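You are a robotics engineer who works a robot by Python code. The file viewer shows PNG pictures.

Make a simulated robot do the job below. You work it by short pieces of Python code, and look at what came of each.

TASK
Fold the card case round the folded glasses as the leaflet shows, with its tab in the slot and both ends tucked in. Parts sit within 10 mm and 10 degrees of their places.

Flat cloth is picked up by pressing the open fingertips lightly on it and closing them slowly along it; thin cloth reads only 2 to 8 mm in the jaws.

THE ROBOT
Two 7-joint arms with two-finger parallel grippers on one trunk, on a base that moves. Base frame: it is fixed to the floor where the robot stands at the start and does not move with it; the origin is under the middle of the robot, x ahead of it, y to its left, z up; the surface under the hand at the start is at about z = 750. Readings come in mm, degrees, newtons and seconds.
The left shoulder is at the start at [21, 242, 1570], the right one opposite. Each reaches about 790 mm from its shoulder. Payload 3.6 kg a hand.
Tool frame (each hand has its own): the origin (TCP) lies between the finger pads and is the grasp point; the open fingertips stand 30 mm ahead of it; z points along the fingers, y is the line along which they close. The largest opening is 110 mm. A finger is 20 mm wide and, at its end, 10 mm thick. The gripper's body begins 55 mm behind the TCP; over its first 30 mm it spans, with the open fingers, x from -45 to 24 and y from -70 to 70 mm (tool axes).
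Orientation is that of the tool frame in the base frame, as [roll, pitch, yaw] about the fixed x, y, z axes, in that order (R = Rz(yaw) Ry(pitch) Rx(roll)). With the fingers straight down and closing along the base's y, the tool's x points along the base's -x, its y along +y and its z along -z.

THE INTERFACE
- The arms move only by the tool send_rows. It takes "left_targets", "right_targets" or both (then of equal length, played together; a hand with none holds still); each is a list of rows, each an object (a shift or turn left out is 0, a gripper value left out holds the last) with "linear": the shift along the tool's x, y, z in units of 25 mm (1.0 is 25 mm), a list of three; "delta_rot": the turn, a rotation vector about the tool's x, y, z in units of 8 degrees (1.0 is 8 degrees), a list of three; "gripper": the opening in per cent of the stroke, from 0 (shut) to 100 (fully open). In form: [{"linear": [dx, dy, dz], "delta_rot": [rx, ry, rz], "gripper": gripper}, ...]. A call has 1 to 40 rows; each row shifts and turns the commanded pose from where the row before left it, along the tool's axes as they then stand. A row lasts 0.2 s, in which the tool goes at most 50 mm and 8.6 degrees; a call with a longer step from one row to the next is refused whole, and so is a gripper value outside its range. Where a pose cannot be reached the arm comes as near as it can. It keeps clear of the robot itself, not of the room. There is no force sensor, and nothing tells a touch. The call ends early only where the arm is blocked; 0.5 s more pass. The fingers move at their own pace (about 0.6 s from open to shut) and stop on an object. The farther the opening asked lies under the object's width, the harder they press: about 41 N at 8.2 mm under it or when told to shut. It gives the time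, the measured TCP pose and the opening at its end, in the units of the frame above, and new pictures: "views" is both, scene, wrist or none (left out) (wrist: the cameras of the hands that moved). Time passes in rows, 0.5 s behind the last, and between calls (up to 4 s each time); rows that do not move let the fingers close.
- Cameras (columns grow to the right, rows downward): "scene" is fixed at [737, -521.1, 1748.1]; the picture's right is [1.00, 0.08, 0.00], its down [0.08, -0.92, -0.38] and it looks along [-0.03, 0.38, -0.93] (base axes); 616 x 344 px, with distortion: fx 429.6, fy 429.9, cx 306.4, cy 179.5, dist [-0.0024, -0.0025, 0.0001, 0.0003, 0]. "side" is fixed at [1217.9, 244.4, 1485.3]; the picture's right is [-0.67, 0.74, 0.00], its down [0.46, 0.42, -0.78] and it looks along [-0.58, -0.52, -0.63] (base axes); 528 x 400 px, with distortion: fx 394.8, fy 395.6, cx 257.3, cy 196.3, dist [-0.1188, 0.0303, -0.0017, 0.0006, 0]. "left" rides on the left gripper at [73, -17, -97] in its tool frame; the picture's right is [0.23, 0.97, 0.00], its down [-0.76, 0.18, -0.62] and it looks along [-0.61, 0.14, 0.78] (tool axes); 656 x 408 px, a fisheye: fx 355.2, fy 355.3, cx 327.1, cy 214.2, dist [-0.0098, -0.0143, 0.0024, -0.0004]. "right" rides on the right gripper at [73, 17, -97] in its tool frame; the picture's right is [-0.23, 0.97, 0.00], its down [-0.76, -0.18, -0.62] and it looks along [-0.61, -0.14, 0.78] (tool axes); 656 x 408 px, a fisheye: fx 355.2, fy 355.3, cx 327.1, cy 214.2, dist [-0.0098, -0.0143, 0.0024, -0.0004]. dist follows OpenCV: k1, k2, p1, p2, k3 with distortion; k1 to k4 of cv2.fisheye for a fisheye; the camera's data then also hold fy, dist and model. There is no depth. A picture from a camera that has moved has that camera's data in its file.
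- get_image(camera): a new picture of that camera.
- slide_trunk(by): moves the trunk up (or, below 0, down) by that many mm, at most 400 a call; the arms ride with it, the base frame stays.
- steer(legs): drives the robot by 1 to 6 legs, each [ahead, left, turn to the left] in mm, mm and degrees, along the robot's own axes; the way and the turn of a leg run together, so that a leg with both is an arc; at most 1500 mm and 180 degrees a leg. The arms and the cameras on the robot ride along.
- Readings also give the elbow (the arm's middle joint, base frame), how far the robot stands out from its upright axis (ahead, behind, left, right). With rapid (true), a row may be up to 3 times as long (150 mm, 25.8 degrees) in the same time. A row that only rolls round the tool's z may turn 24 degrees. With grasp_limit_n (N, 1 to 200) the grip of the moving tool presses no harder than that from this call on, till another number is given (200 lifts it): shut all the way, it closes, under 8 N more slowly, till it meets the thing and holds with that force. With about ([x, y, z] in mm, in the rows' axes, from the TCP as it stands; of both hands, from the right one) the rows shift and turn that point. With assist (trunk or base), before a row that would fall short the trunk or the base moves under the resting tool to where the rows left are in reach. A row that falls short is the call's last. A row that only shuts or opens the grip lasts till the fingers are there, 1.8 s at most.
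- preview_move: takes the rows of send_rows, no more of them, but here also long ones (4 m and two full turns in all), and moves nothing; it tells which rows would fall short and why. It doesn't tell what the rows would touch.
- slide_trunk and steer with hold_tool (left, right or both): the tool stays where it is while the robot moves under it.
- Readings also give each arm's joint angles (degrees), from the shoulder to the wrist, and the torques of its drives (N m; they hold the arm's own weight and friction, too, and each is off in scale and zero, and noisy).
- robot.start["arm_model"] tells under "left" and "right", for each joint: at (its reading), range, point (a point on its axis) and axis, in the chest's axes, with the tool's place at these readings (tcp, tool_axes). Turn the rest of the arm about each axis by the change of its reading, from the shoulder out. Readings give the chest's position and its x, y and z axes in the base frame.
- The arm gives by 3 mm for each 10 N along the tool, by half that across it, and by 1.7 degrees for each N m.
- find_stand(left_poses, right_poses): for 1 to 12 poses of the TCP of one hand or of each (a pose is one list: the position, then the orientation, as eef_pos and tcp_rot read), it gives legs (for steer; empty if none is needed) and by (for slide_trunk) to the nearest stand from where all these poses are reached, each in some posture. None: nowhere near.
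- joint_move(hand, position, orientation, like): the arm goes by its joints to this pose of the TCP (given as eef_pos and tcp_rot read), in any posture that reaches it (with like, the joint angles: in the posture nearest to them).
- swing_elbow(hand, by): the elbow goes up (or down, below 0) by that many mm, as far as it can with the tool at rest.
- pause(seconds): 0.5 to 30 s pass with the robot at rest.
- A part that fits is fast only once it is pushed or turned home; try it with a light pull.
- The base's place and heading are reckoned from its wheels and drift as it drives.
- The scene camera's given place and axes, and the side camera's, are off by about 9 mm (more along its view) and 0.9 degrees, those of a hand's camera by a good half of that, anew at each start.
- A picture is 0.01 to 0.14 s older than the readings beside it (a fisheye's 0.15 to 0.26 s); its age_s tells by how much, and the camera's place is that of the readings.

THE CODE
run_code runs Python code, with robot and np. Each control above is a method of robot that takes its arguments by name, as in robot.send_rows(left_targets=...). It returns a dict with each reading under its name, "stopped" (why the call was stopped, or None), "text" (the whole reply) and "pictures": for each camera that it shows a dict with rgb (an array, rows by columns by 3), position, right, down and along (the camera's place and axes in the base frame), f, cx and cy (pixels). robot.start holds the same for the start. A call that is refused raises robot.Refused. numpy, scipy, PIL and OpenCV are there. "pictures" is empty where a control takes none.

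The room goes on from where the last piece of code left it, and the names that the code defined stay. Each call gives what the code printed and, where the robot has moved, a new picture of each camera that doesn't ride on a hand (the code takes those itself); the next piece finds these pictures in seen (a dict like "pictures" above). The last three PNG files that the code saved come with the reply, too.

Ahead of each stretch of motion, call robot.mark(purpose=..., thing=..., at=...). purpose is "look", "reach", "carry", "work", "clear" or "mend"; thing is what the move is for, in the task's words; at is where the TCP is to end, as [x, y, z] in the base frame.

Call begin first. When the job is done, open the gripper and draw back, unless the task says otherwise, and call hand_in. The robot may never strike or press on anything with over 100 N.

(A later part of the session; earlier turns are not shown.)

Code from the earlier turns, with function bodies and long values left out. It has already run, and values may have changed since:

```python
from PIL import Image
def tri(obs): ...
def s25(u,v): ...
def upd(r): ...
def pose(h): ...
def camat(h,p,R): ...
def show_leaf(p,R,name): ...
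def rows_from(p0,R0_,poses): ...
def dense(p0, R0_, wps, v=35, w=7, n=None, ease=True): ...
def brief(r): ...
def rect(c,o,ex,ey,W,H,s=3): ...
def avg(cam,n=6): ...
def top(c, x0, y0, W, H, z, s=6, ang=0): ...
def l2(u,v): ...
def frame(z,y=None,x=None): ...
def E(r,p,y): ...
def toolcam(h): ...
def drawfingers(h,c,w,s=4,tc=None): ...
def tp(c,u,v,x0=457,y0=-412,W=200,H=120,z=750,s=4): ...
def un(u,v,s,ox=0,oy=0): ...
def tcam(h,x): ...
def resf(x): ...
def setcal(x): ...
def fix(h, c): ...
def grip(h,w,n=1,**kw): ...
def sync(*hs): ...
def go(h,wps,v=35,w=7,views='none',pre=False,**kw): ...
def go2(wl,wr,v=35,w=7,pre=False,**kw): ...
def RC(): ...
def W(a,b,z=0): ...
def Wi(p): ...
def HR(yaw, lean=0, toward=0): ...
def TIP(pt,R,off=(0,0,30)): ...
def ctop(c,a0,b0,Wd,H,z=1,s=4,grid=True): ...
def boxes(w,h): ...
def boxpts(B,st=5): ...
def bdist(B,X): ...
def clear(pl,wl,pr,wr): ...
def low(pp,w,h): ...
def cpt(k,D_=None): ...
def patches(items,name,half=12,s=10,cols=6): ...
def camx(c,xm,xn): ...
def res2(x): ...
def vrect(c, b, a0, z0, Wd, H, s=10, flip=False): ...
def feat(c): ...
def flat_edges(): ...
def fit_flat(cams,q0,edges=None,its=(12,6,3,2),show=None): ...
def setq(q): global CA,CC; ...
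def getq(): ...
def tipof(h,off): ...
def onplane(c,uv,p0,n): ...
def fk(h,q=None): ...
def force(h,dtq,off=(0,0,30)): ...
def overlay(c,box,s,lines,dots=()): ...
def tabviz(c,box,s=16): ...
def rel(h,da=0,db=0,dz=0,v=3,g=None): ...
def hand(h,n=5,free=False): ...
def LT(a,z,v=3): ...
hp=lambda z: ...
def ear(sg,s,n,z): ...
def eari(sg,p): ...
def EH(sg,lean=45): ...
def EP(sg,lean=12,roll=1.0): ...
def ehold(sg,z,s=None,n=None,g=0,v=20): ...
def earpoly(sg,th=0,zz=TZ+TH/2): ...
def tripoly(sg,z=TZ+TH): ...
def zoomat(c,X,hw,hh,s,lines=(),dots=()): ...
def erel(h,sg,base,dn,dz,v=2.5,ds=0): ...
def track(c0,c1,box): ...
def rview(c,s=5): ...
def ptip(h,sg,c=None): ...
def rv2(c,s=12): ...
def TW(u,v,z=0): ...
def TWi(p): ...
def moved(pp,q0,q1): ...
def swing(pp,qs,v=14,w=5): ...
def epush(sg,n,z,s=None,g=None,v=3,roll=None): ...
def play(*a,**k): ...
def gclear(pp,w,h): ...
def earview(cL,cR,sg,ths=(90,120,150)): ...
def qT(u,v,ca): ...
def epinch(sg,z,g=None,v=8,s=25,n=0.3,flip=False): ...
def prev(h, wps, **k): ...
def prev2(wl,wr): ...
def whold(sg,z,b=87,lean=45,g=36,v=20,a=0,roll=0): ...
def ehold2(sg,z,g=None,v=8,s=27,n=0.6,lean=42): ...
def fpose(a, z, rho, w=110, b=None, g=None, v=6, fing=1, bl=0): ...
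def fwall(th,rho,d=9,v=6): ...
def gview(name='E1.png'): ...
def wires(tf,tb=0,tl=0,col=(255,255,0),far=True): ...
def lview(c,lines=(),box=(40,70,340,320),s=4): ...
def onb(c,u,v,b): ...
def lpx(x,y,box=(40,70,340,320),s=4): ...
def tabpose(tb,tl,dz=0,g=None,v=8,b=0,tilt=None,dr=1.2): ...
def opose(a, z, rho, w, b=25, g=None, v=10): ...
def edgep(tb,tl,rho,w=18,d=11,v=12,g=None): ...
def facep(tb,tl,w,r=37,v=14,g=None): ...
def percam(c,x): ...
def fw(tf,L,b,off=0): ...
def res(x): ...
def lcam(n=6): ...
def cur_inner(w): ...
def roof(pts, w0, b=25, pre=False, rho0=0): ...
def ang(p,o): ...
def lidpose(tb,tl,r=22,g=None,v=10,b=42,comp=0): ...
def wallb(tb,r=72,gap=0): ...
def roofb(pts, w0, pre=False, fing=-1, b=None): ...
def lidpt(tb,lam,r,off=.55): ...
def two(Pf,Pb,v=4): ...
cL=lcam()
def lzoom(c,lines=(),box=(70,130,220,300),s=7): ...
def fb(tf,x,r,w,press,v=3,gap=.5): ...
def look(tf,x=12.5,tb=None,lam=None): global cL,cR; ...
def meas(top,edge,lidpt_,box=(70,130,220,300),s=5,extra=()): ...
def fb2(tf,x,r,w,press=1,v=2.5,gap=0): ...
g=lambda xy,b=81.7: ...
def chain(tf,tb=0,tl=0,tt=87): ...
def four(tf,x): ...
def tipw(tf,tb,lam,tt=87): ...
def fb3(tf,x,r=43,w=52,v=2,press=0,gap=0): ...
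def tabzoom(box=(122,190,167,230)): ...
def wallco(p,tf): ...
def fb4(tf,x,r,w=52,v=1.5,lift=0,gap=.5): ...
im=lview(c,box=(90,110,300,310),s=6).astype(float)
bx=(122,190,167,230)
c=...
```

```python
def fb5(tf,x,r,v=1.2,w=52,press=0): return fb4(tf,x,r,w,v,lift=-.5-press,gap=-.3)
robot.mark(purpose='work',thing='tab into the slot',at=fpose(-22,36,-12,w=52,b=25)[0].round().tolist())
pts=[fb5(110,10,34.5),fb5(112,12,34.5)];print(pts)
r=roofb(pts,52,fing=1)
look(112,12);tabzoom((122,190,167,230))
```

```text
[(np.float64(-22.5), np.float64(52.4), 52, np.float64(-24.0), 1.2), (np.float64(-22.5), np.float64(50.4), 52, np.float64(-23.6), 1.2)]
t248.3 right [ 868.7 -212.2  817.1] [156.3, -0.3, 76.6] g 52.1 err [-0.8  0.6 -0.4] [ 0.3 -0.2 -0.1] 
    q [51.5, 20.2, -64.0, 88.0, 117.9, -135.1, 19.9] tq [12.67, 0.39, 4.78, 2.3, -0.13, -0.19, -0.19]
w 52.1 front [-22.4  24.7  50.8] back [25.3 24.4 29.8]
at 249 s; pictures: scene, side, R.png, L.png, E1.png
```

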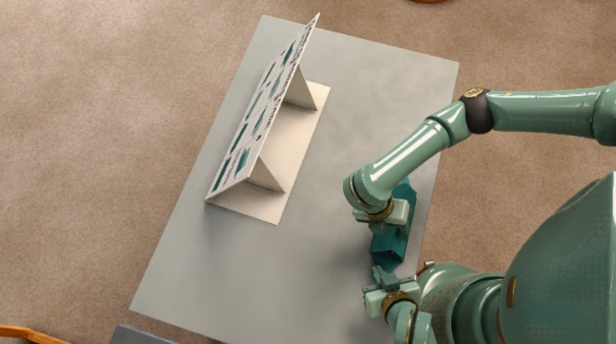

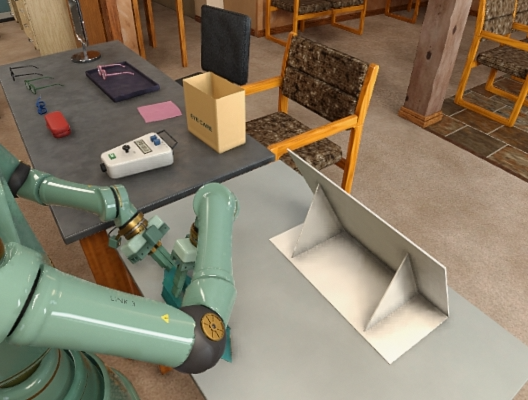

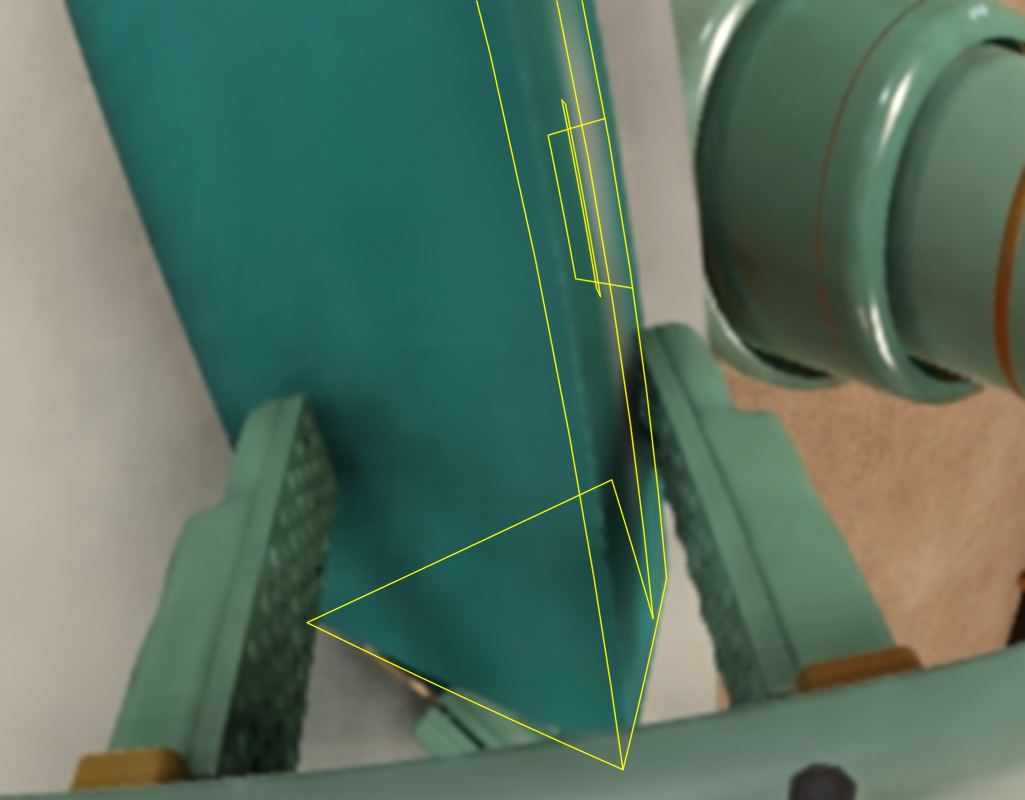

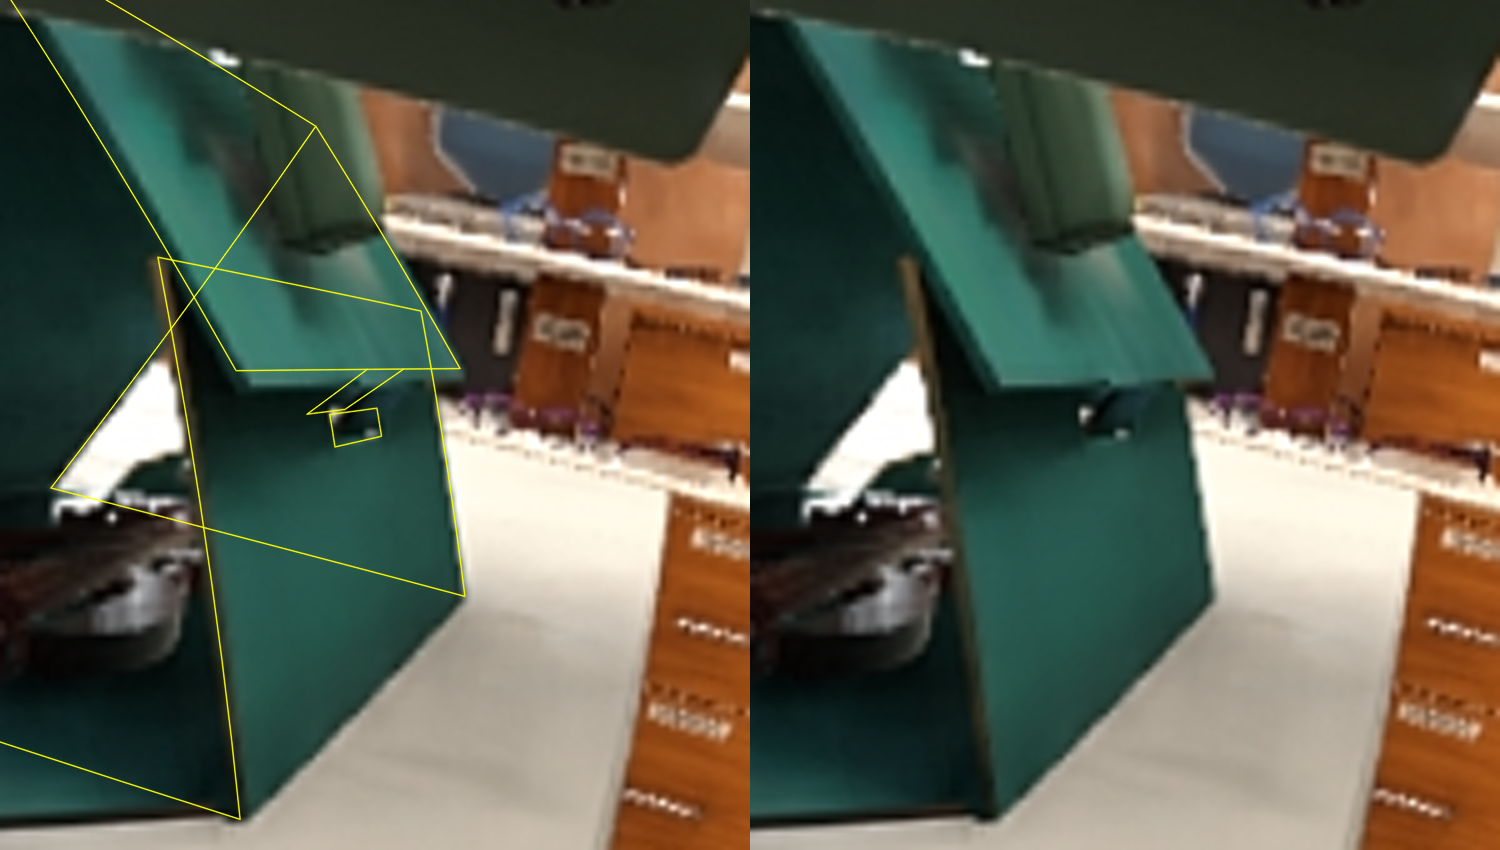

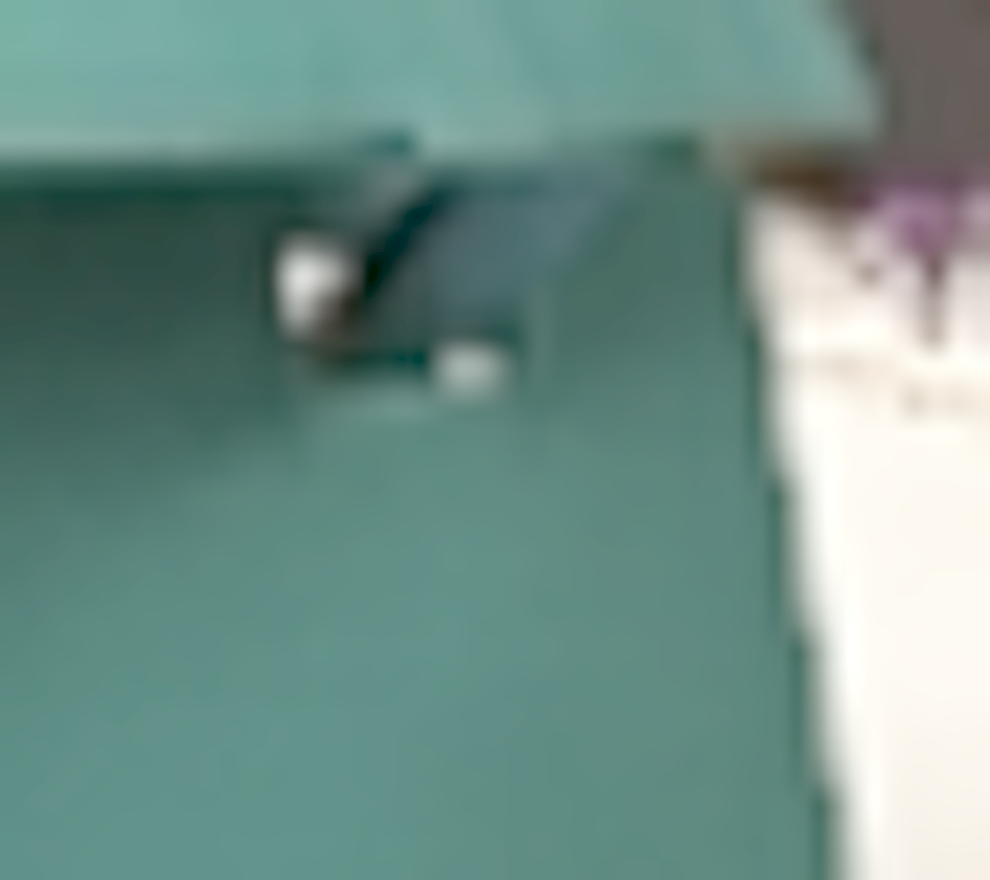

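```python
pts=[fb5(113.5,13.5,36.5,1.5),fb5(115,15.2,39,1.5),fb5(116.5,16.5,41.5,1.5)];print(pts)
r=roofb(pts,52,fing=1)
look(116.5,17);tabzoom((122,190,177,235))
```

```text
[(np.float64(-23.799999999999997), np.float64(47.2), 52, np.float64(-20.6), 1.5), (np.float64(-25.2), np.float64(43.2), 52, np.float64(-16.8), 1.5), (np.float64(-26.0), np.float64(39.3), 52, np.float64(-13.4), 1.5)]
t250.6 right [ 875.1 -214.   813.1] [166.6, 0.0, 76.8] g 52.4 err [-1.3  0.5  0.6] [ 0.  -0.   0.1] 
    q [45.7, 22.3, -61.2, 98.1, 104.3, -132.2, 20.2] tq [11.87, 1.03, 5.15, 3.1, -0.37, 0.1, -0.17]
w 52.4 front [-25.5  25.   40.1] back [25.4 25.1 27.9]
at 251 s; pictures: scene, side, R.png, L.png, E1.png
```

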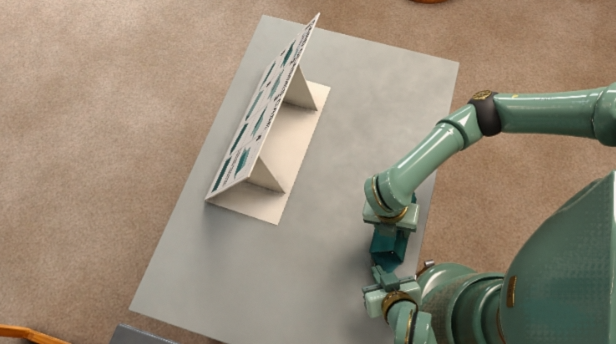

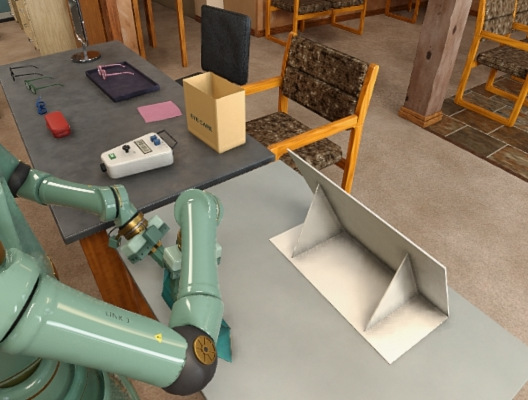

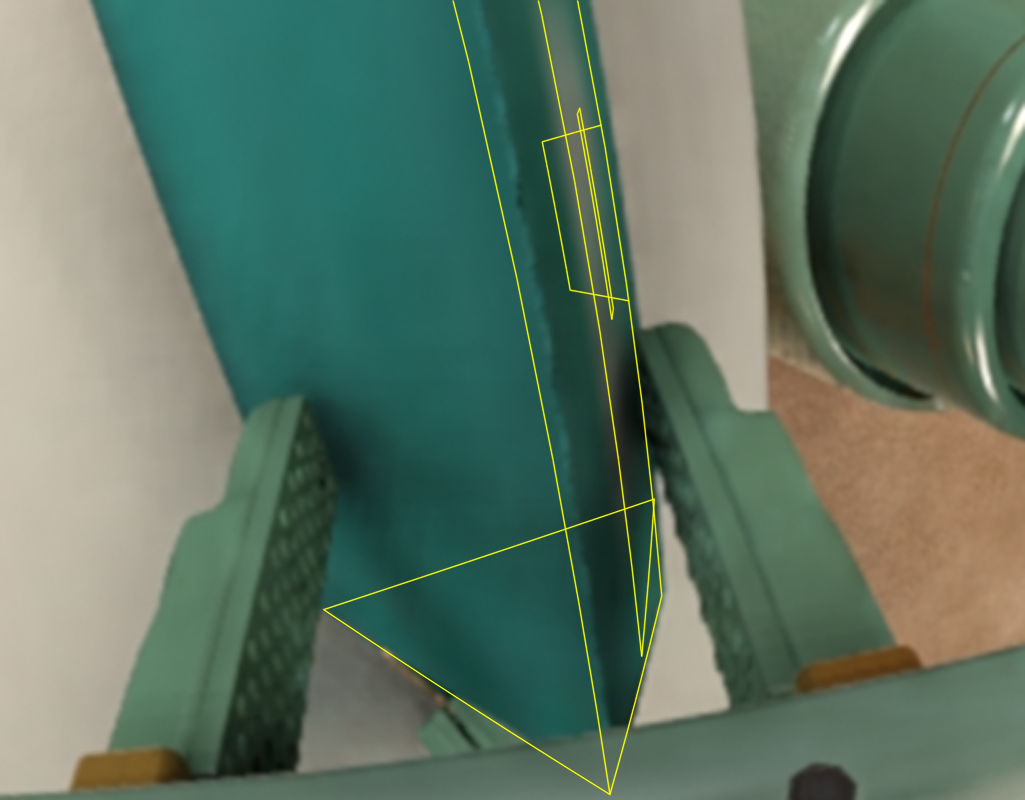

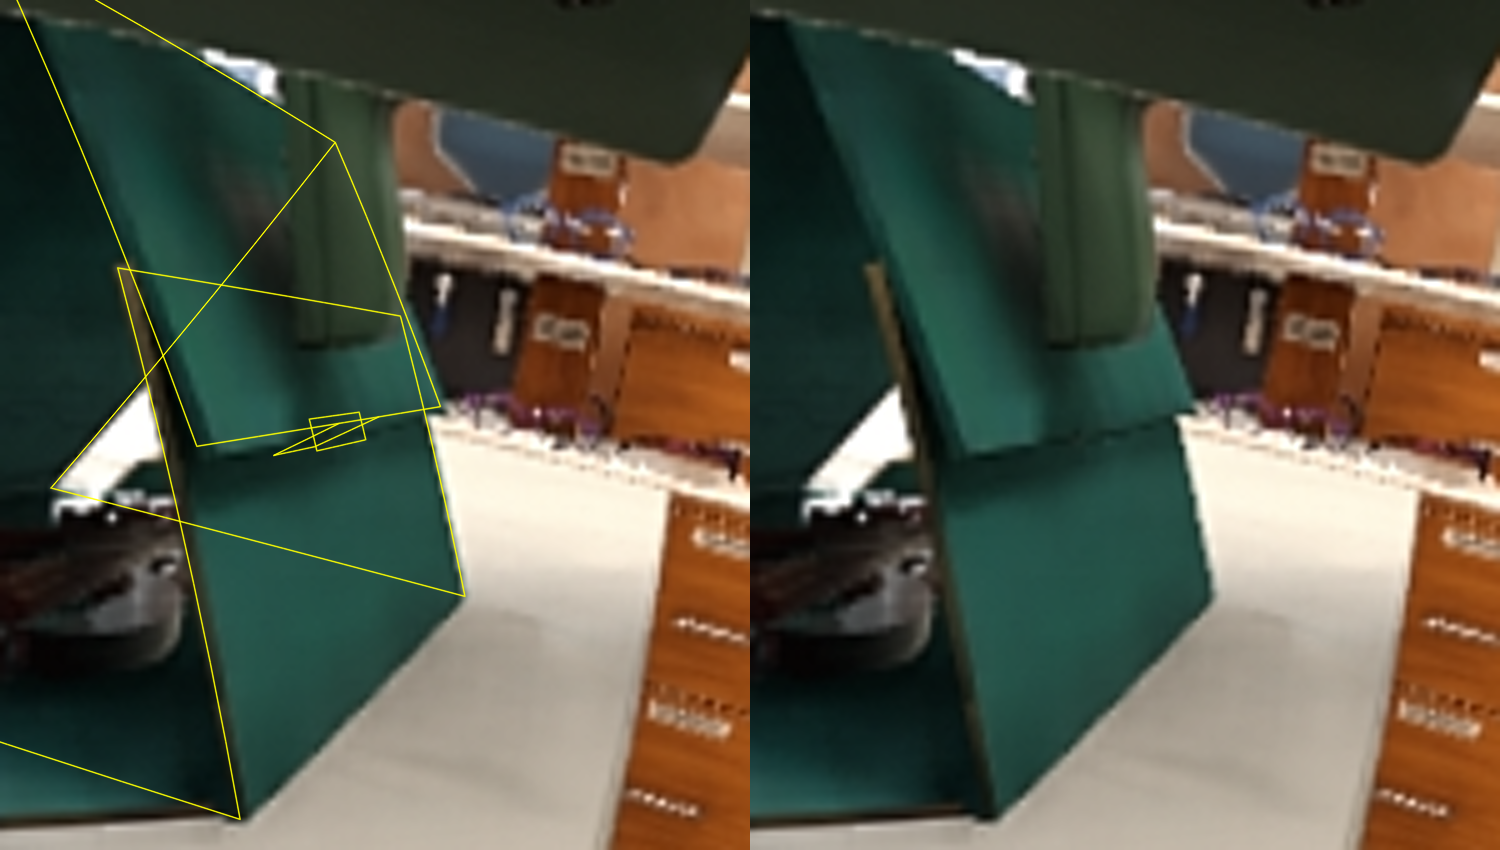

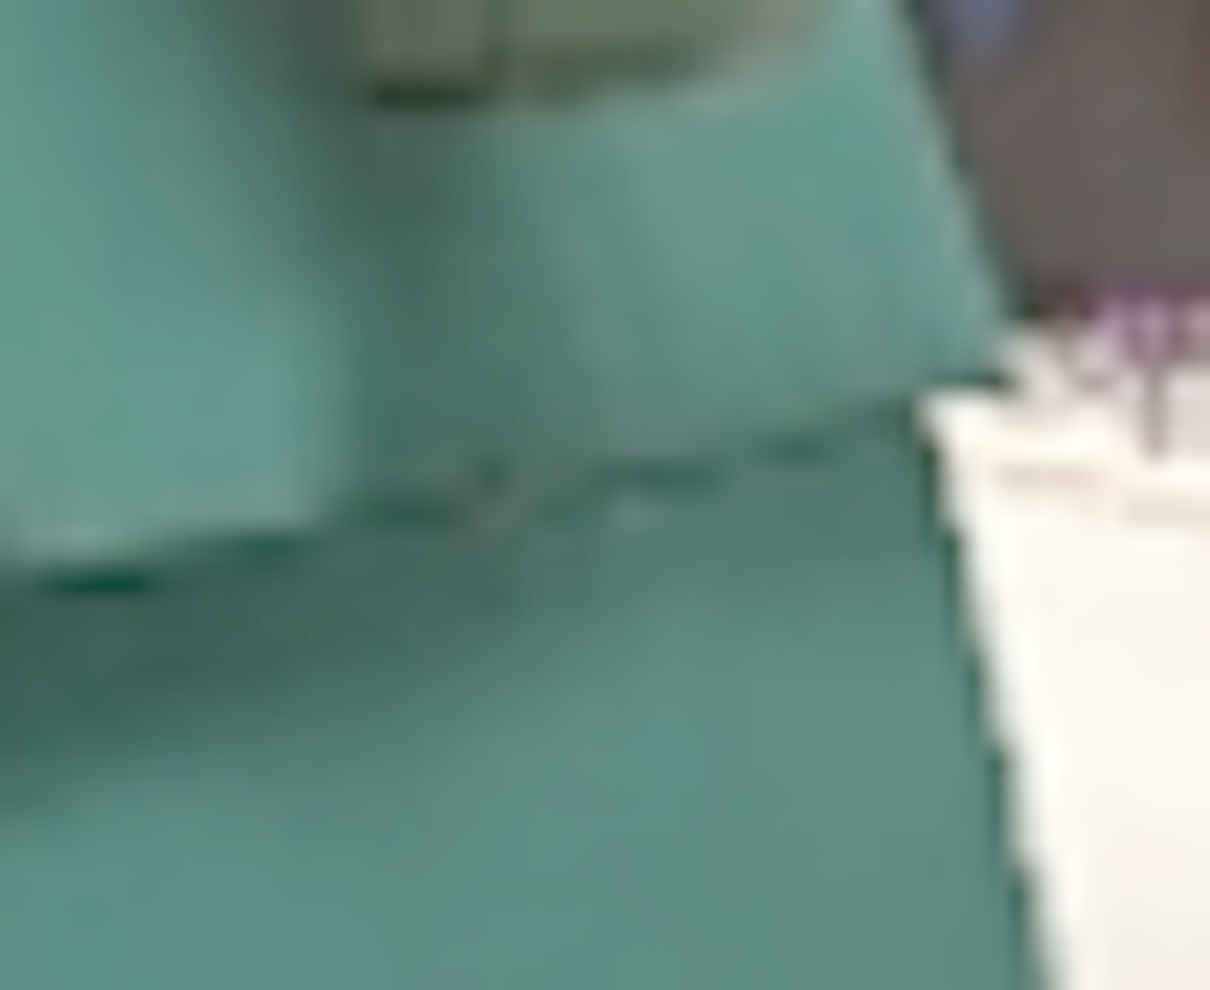

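```python
meas((122,266),(213,455),(45,30))
pts=[fb5(118.5,17,42,1.3),fb5(121,17,42,1.3)];print(pts)
r=roofb(pts,52,fing=1)
look(121,17.5);im=lview(lcam(10),box=(90,110,300,310),s=6).astype(float);Image.fromarray((255*(im/255)**.55).astype(np.uint8)).save('E1.png')
```

```text
tf 116.0 Lf 49.3 lam 236.7 x 18.3 E [-30.4  81.7  31.3] A [-2.8 73.3] (121.0, 84.1)
[(np.float64(-24.599999999999998), np.float64(37.3), 52, np.float64(-14.0), 1.3), (np.float64(-22.2), np.float64(35.7), 52, np.float64(-14.4), 1.3)]
t252.1 right [ 872.5 -212.9  810. ] [165.1, -0.1, 76.8] g 52.5 err [0.2 0.6 1.7] [-0.  -0.5  0.1] 
    q [46.3, 21.6, -61.3, 95.8, 105.4, -132.4, 19.1] tq [12.12, 0.88, 4.0, 2.03, -0.86, -0.38, -0.11]
w 52.5 front [-23.6  25.   38.1] back [27.1 25.1 24.6]
at 252 s; pictures: scene, side, R.png, L.png, E1.png
```

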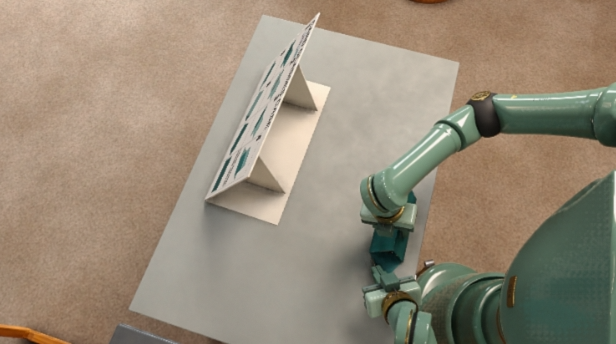

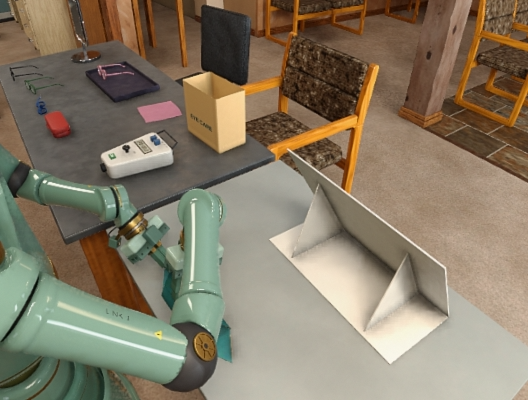

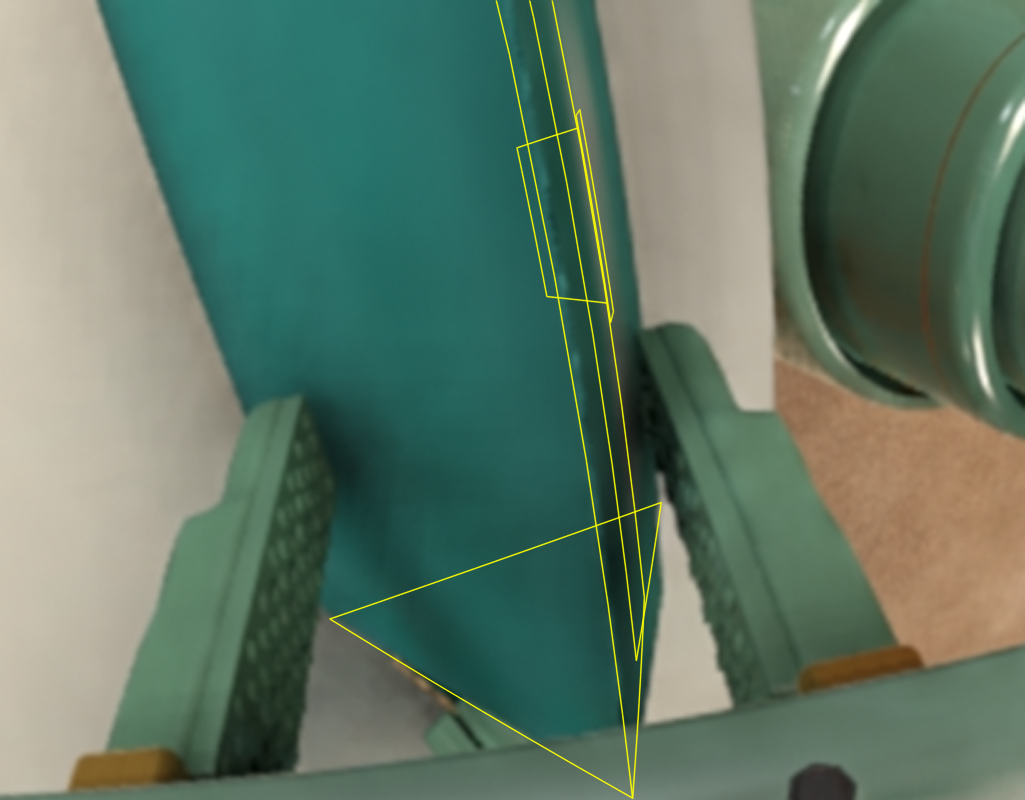

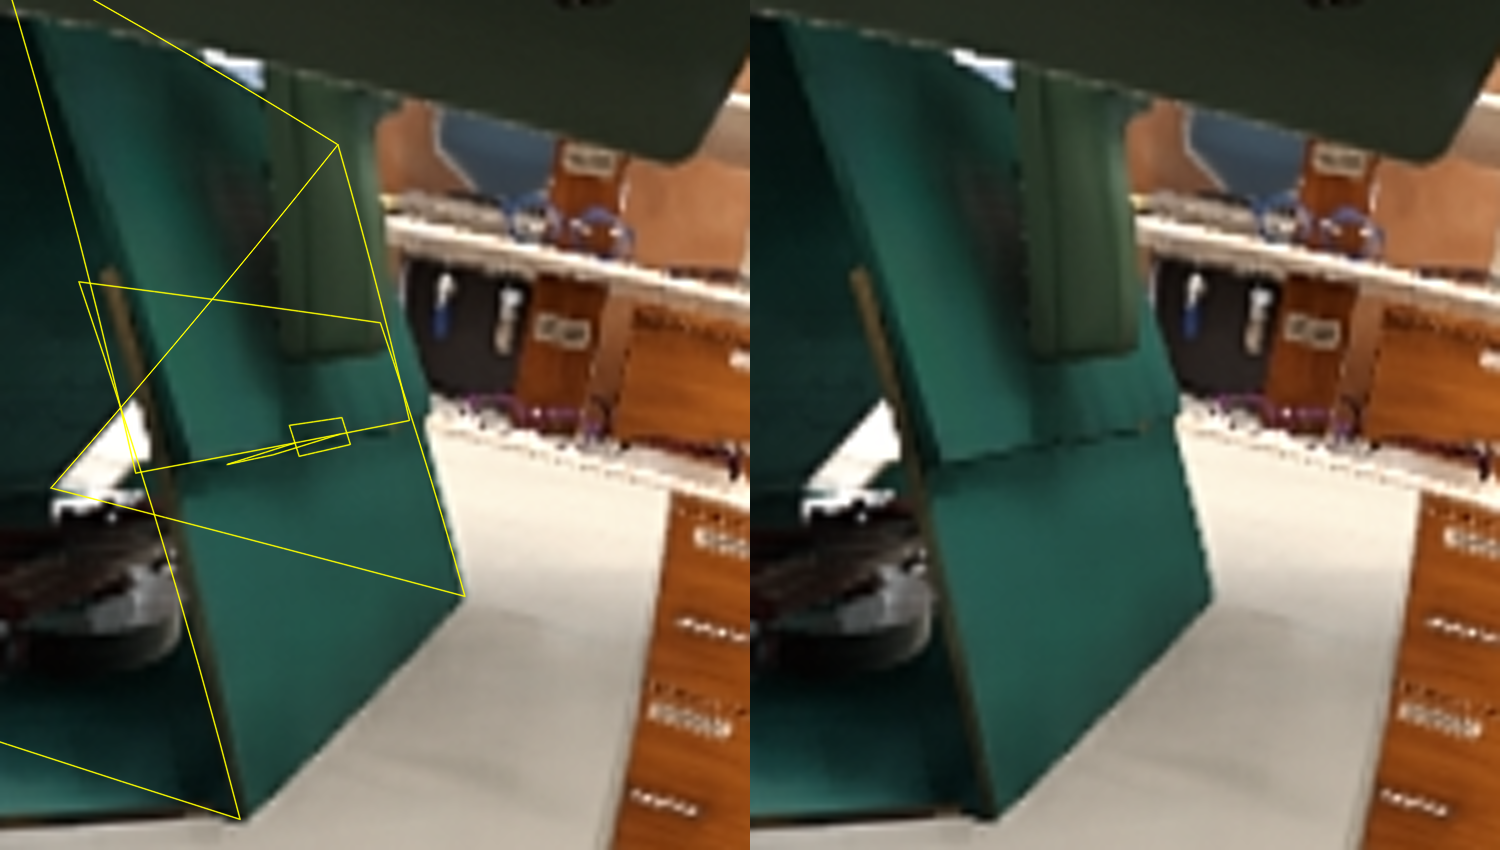

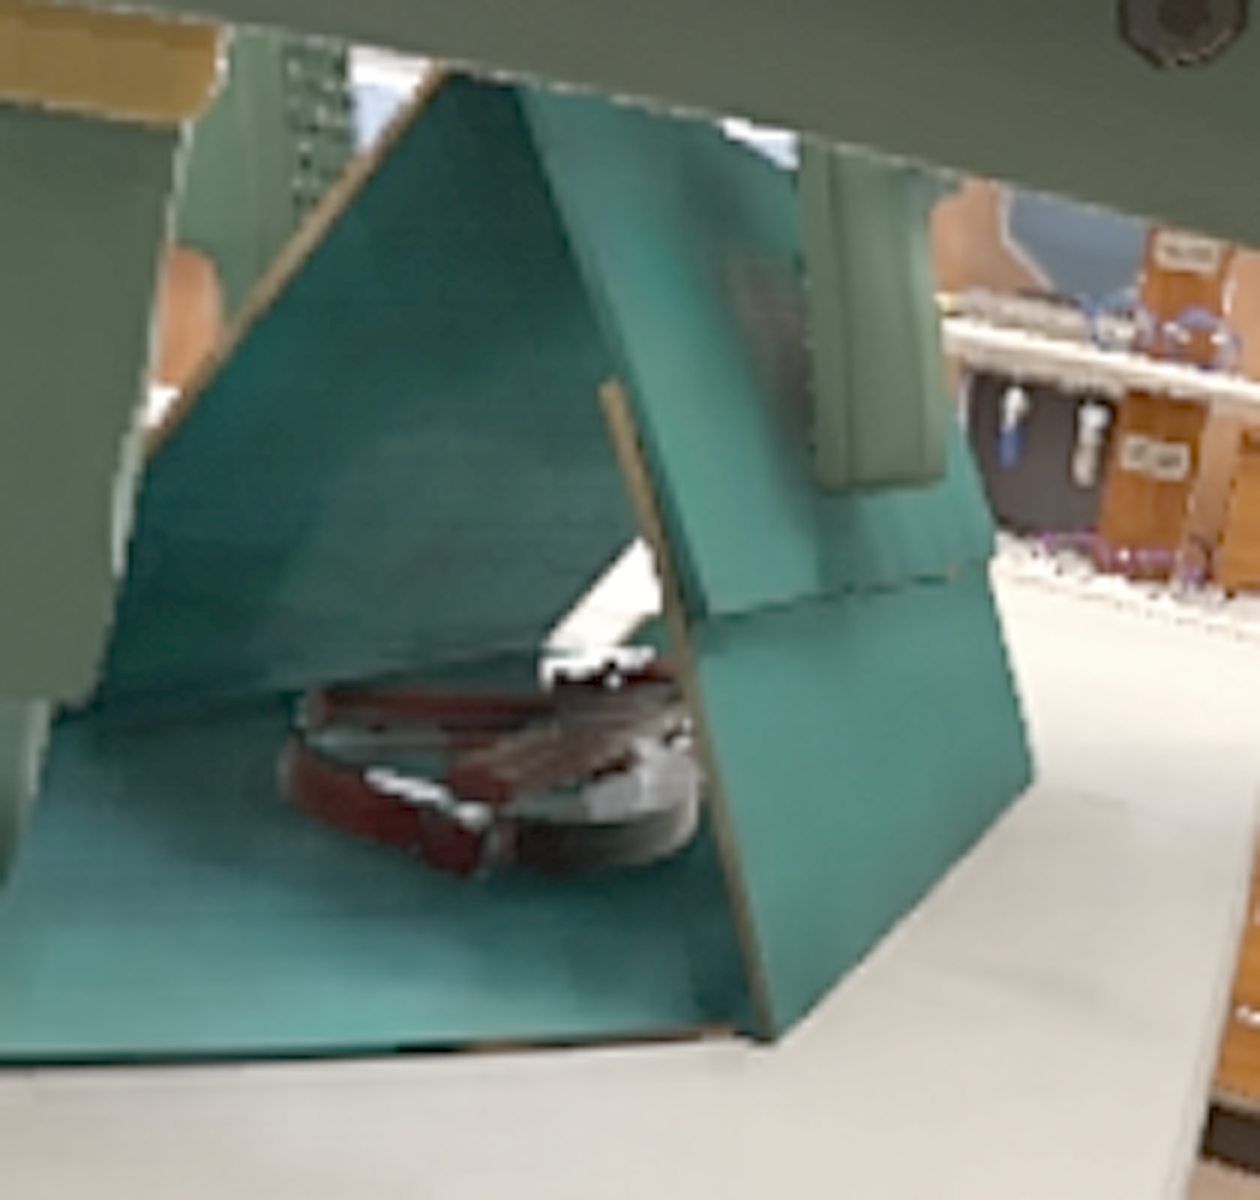

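```python
meas((109,270),(192,461),(40,30))
r=roofb([(-20.3,34.7,52,-14.8,1.0)],52,fing=1)
look(119,18);im=lview(lcam(10),box=(90,110,300,310),s=6).astype(float);Image.fromarray((255*(im/255)**.55).astype(np.uint8)).save('E1.png')
```

```text
tf 117.4 Lf 49.3 lam 238.9 x 18.2 E [-28.6  81.7  30.4] A [-2.6 73.4] (120.9, 84.1)
t253.1 right [ 872.1 -213.7  807.2] [164.9, 0.0, 76.9] g 52.5 err [ 1.8 -0.7  0.1] [-0.1 -0.3  0.2] 
    q [46.2, 21.3, -61.1, 94.9, 105.2, -132.2, 18.3] tq [12.62, 0.55, 5.24, 2.17, -1.08, -0.23, -0.21]
w 52.5 front [-22.2  25.1  36.1] back [28.4 25.3 22.4]
at 253 s; pictures: scene, side, R.png, L.png, E1.png
```

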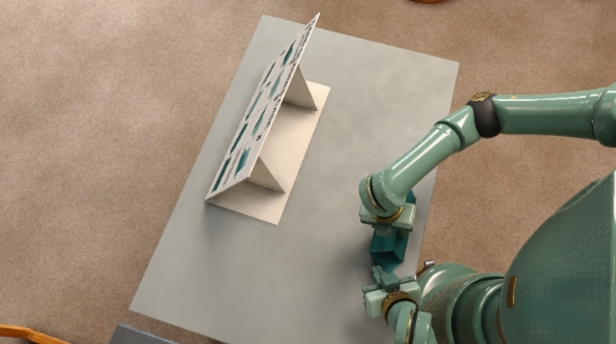

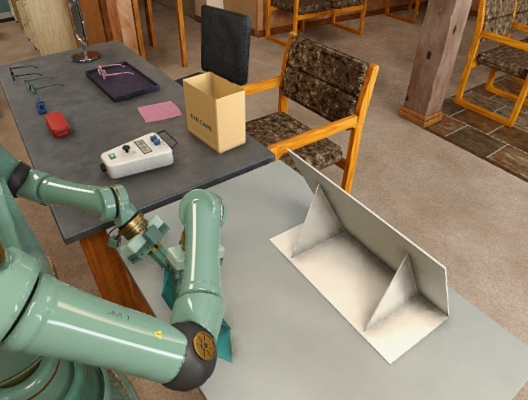

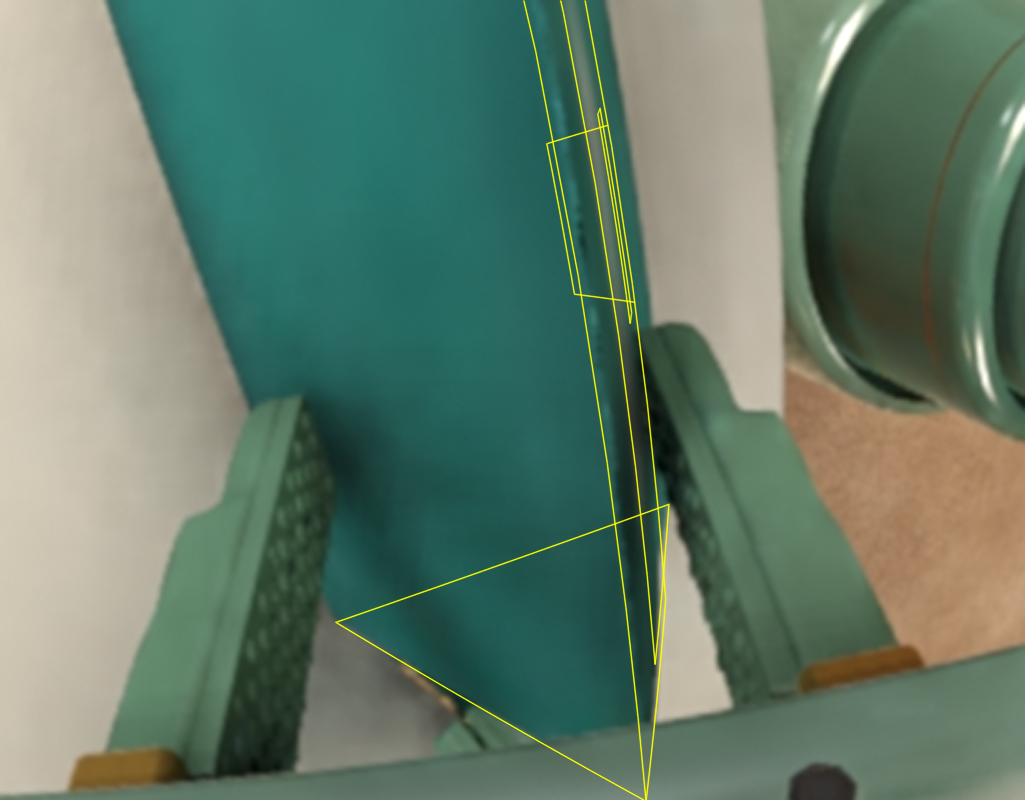

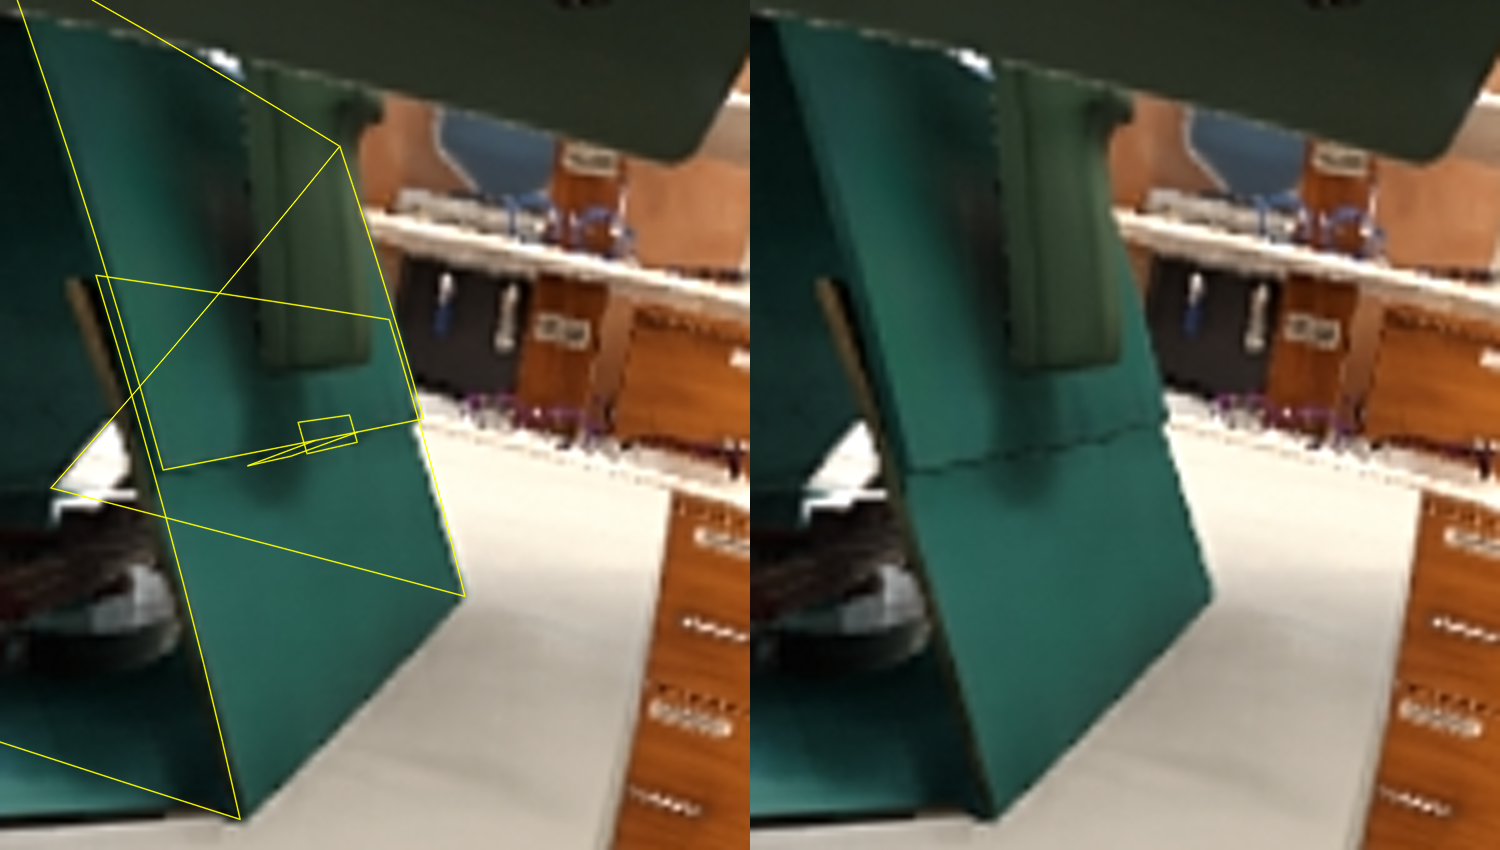

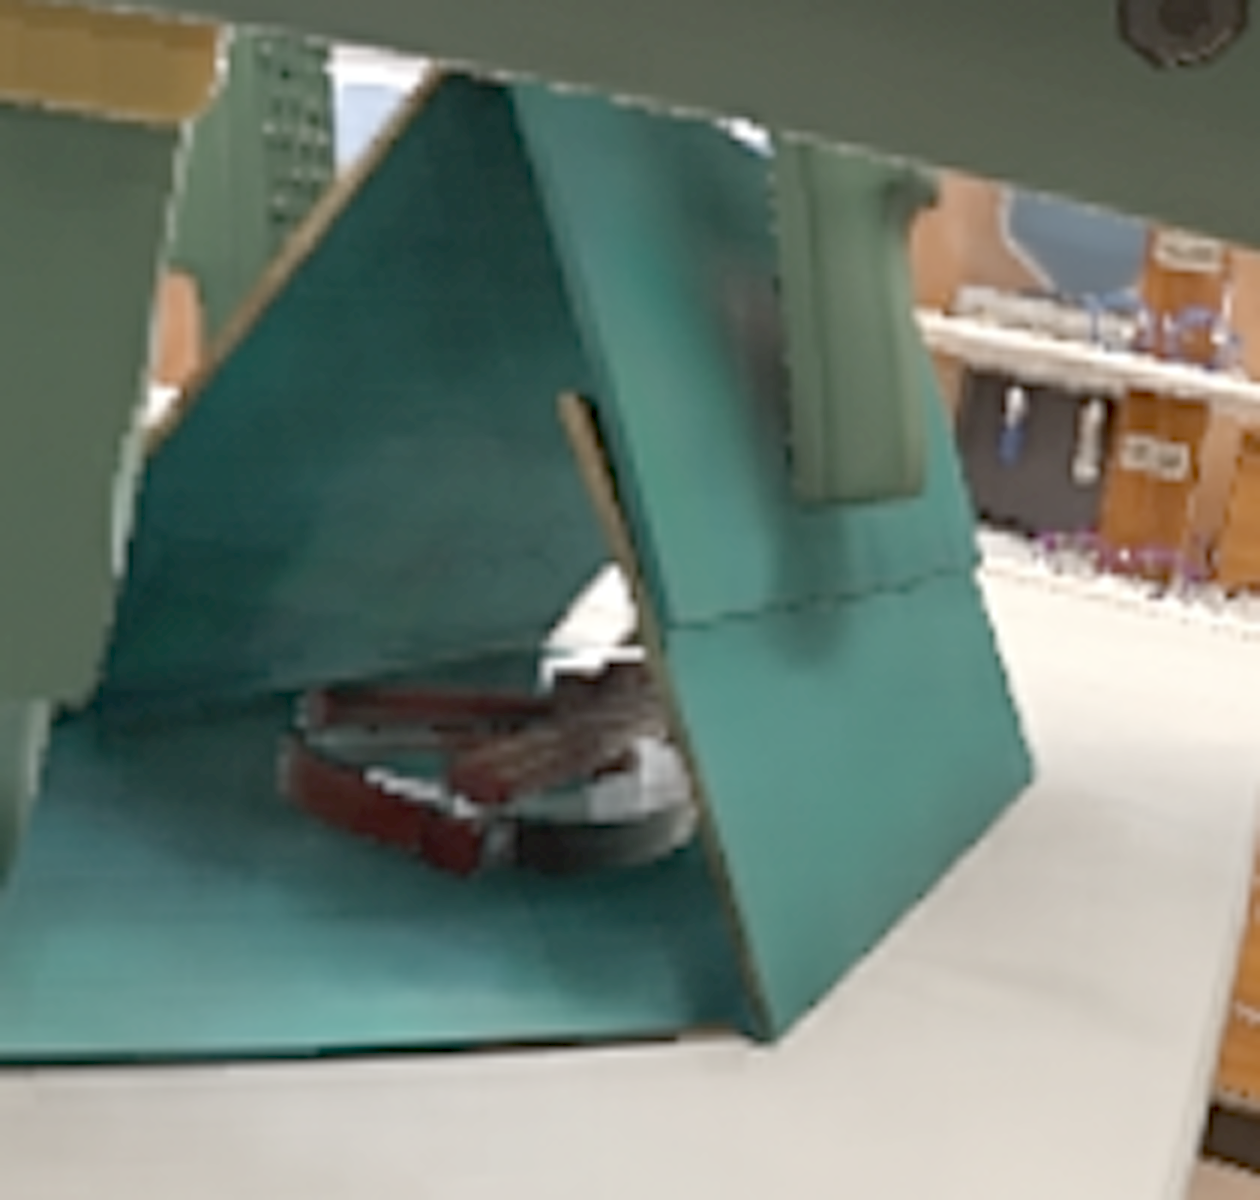

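```python
robot.mark(purpose='clear',thing='lid, checking that the tab holds',at=rel('right',0,0,10)[0].round().tolist())
r=roofb([(-23.5,39,52,-14.5,1.5),(-24,45,52,-14,2)],52,fing=1)
look(119,18);im=lview(lcam(10),box=(90,110,300,310),s=6).astype(float);Image.fromarray((255*(im/255)**.55).astype(np.uint8)).save('E1.png')
```

```text
t254.8 right [ 872.7 -212.7  816.3] [166.1, 0.2, 76.8] g 51.6 err [-1.5  1.3 -1.5] [-0.2  0.1  0.1] 
    q [46.9, 22.4, -61.7, 97.9, 105.8, -132.3, 20.4] tq [12.73, 0.53, 4.81, 3.51, 0.22, -0.02, -0.16]
w 51.6 front [-22.5  24.8  44.1] back [27.6 25.  31.7]
at 255 s; pictures: scene, side, R.png, L.png, E1.png
```

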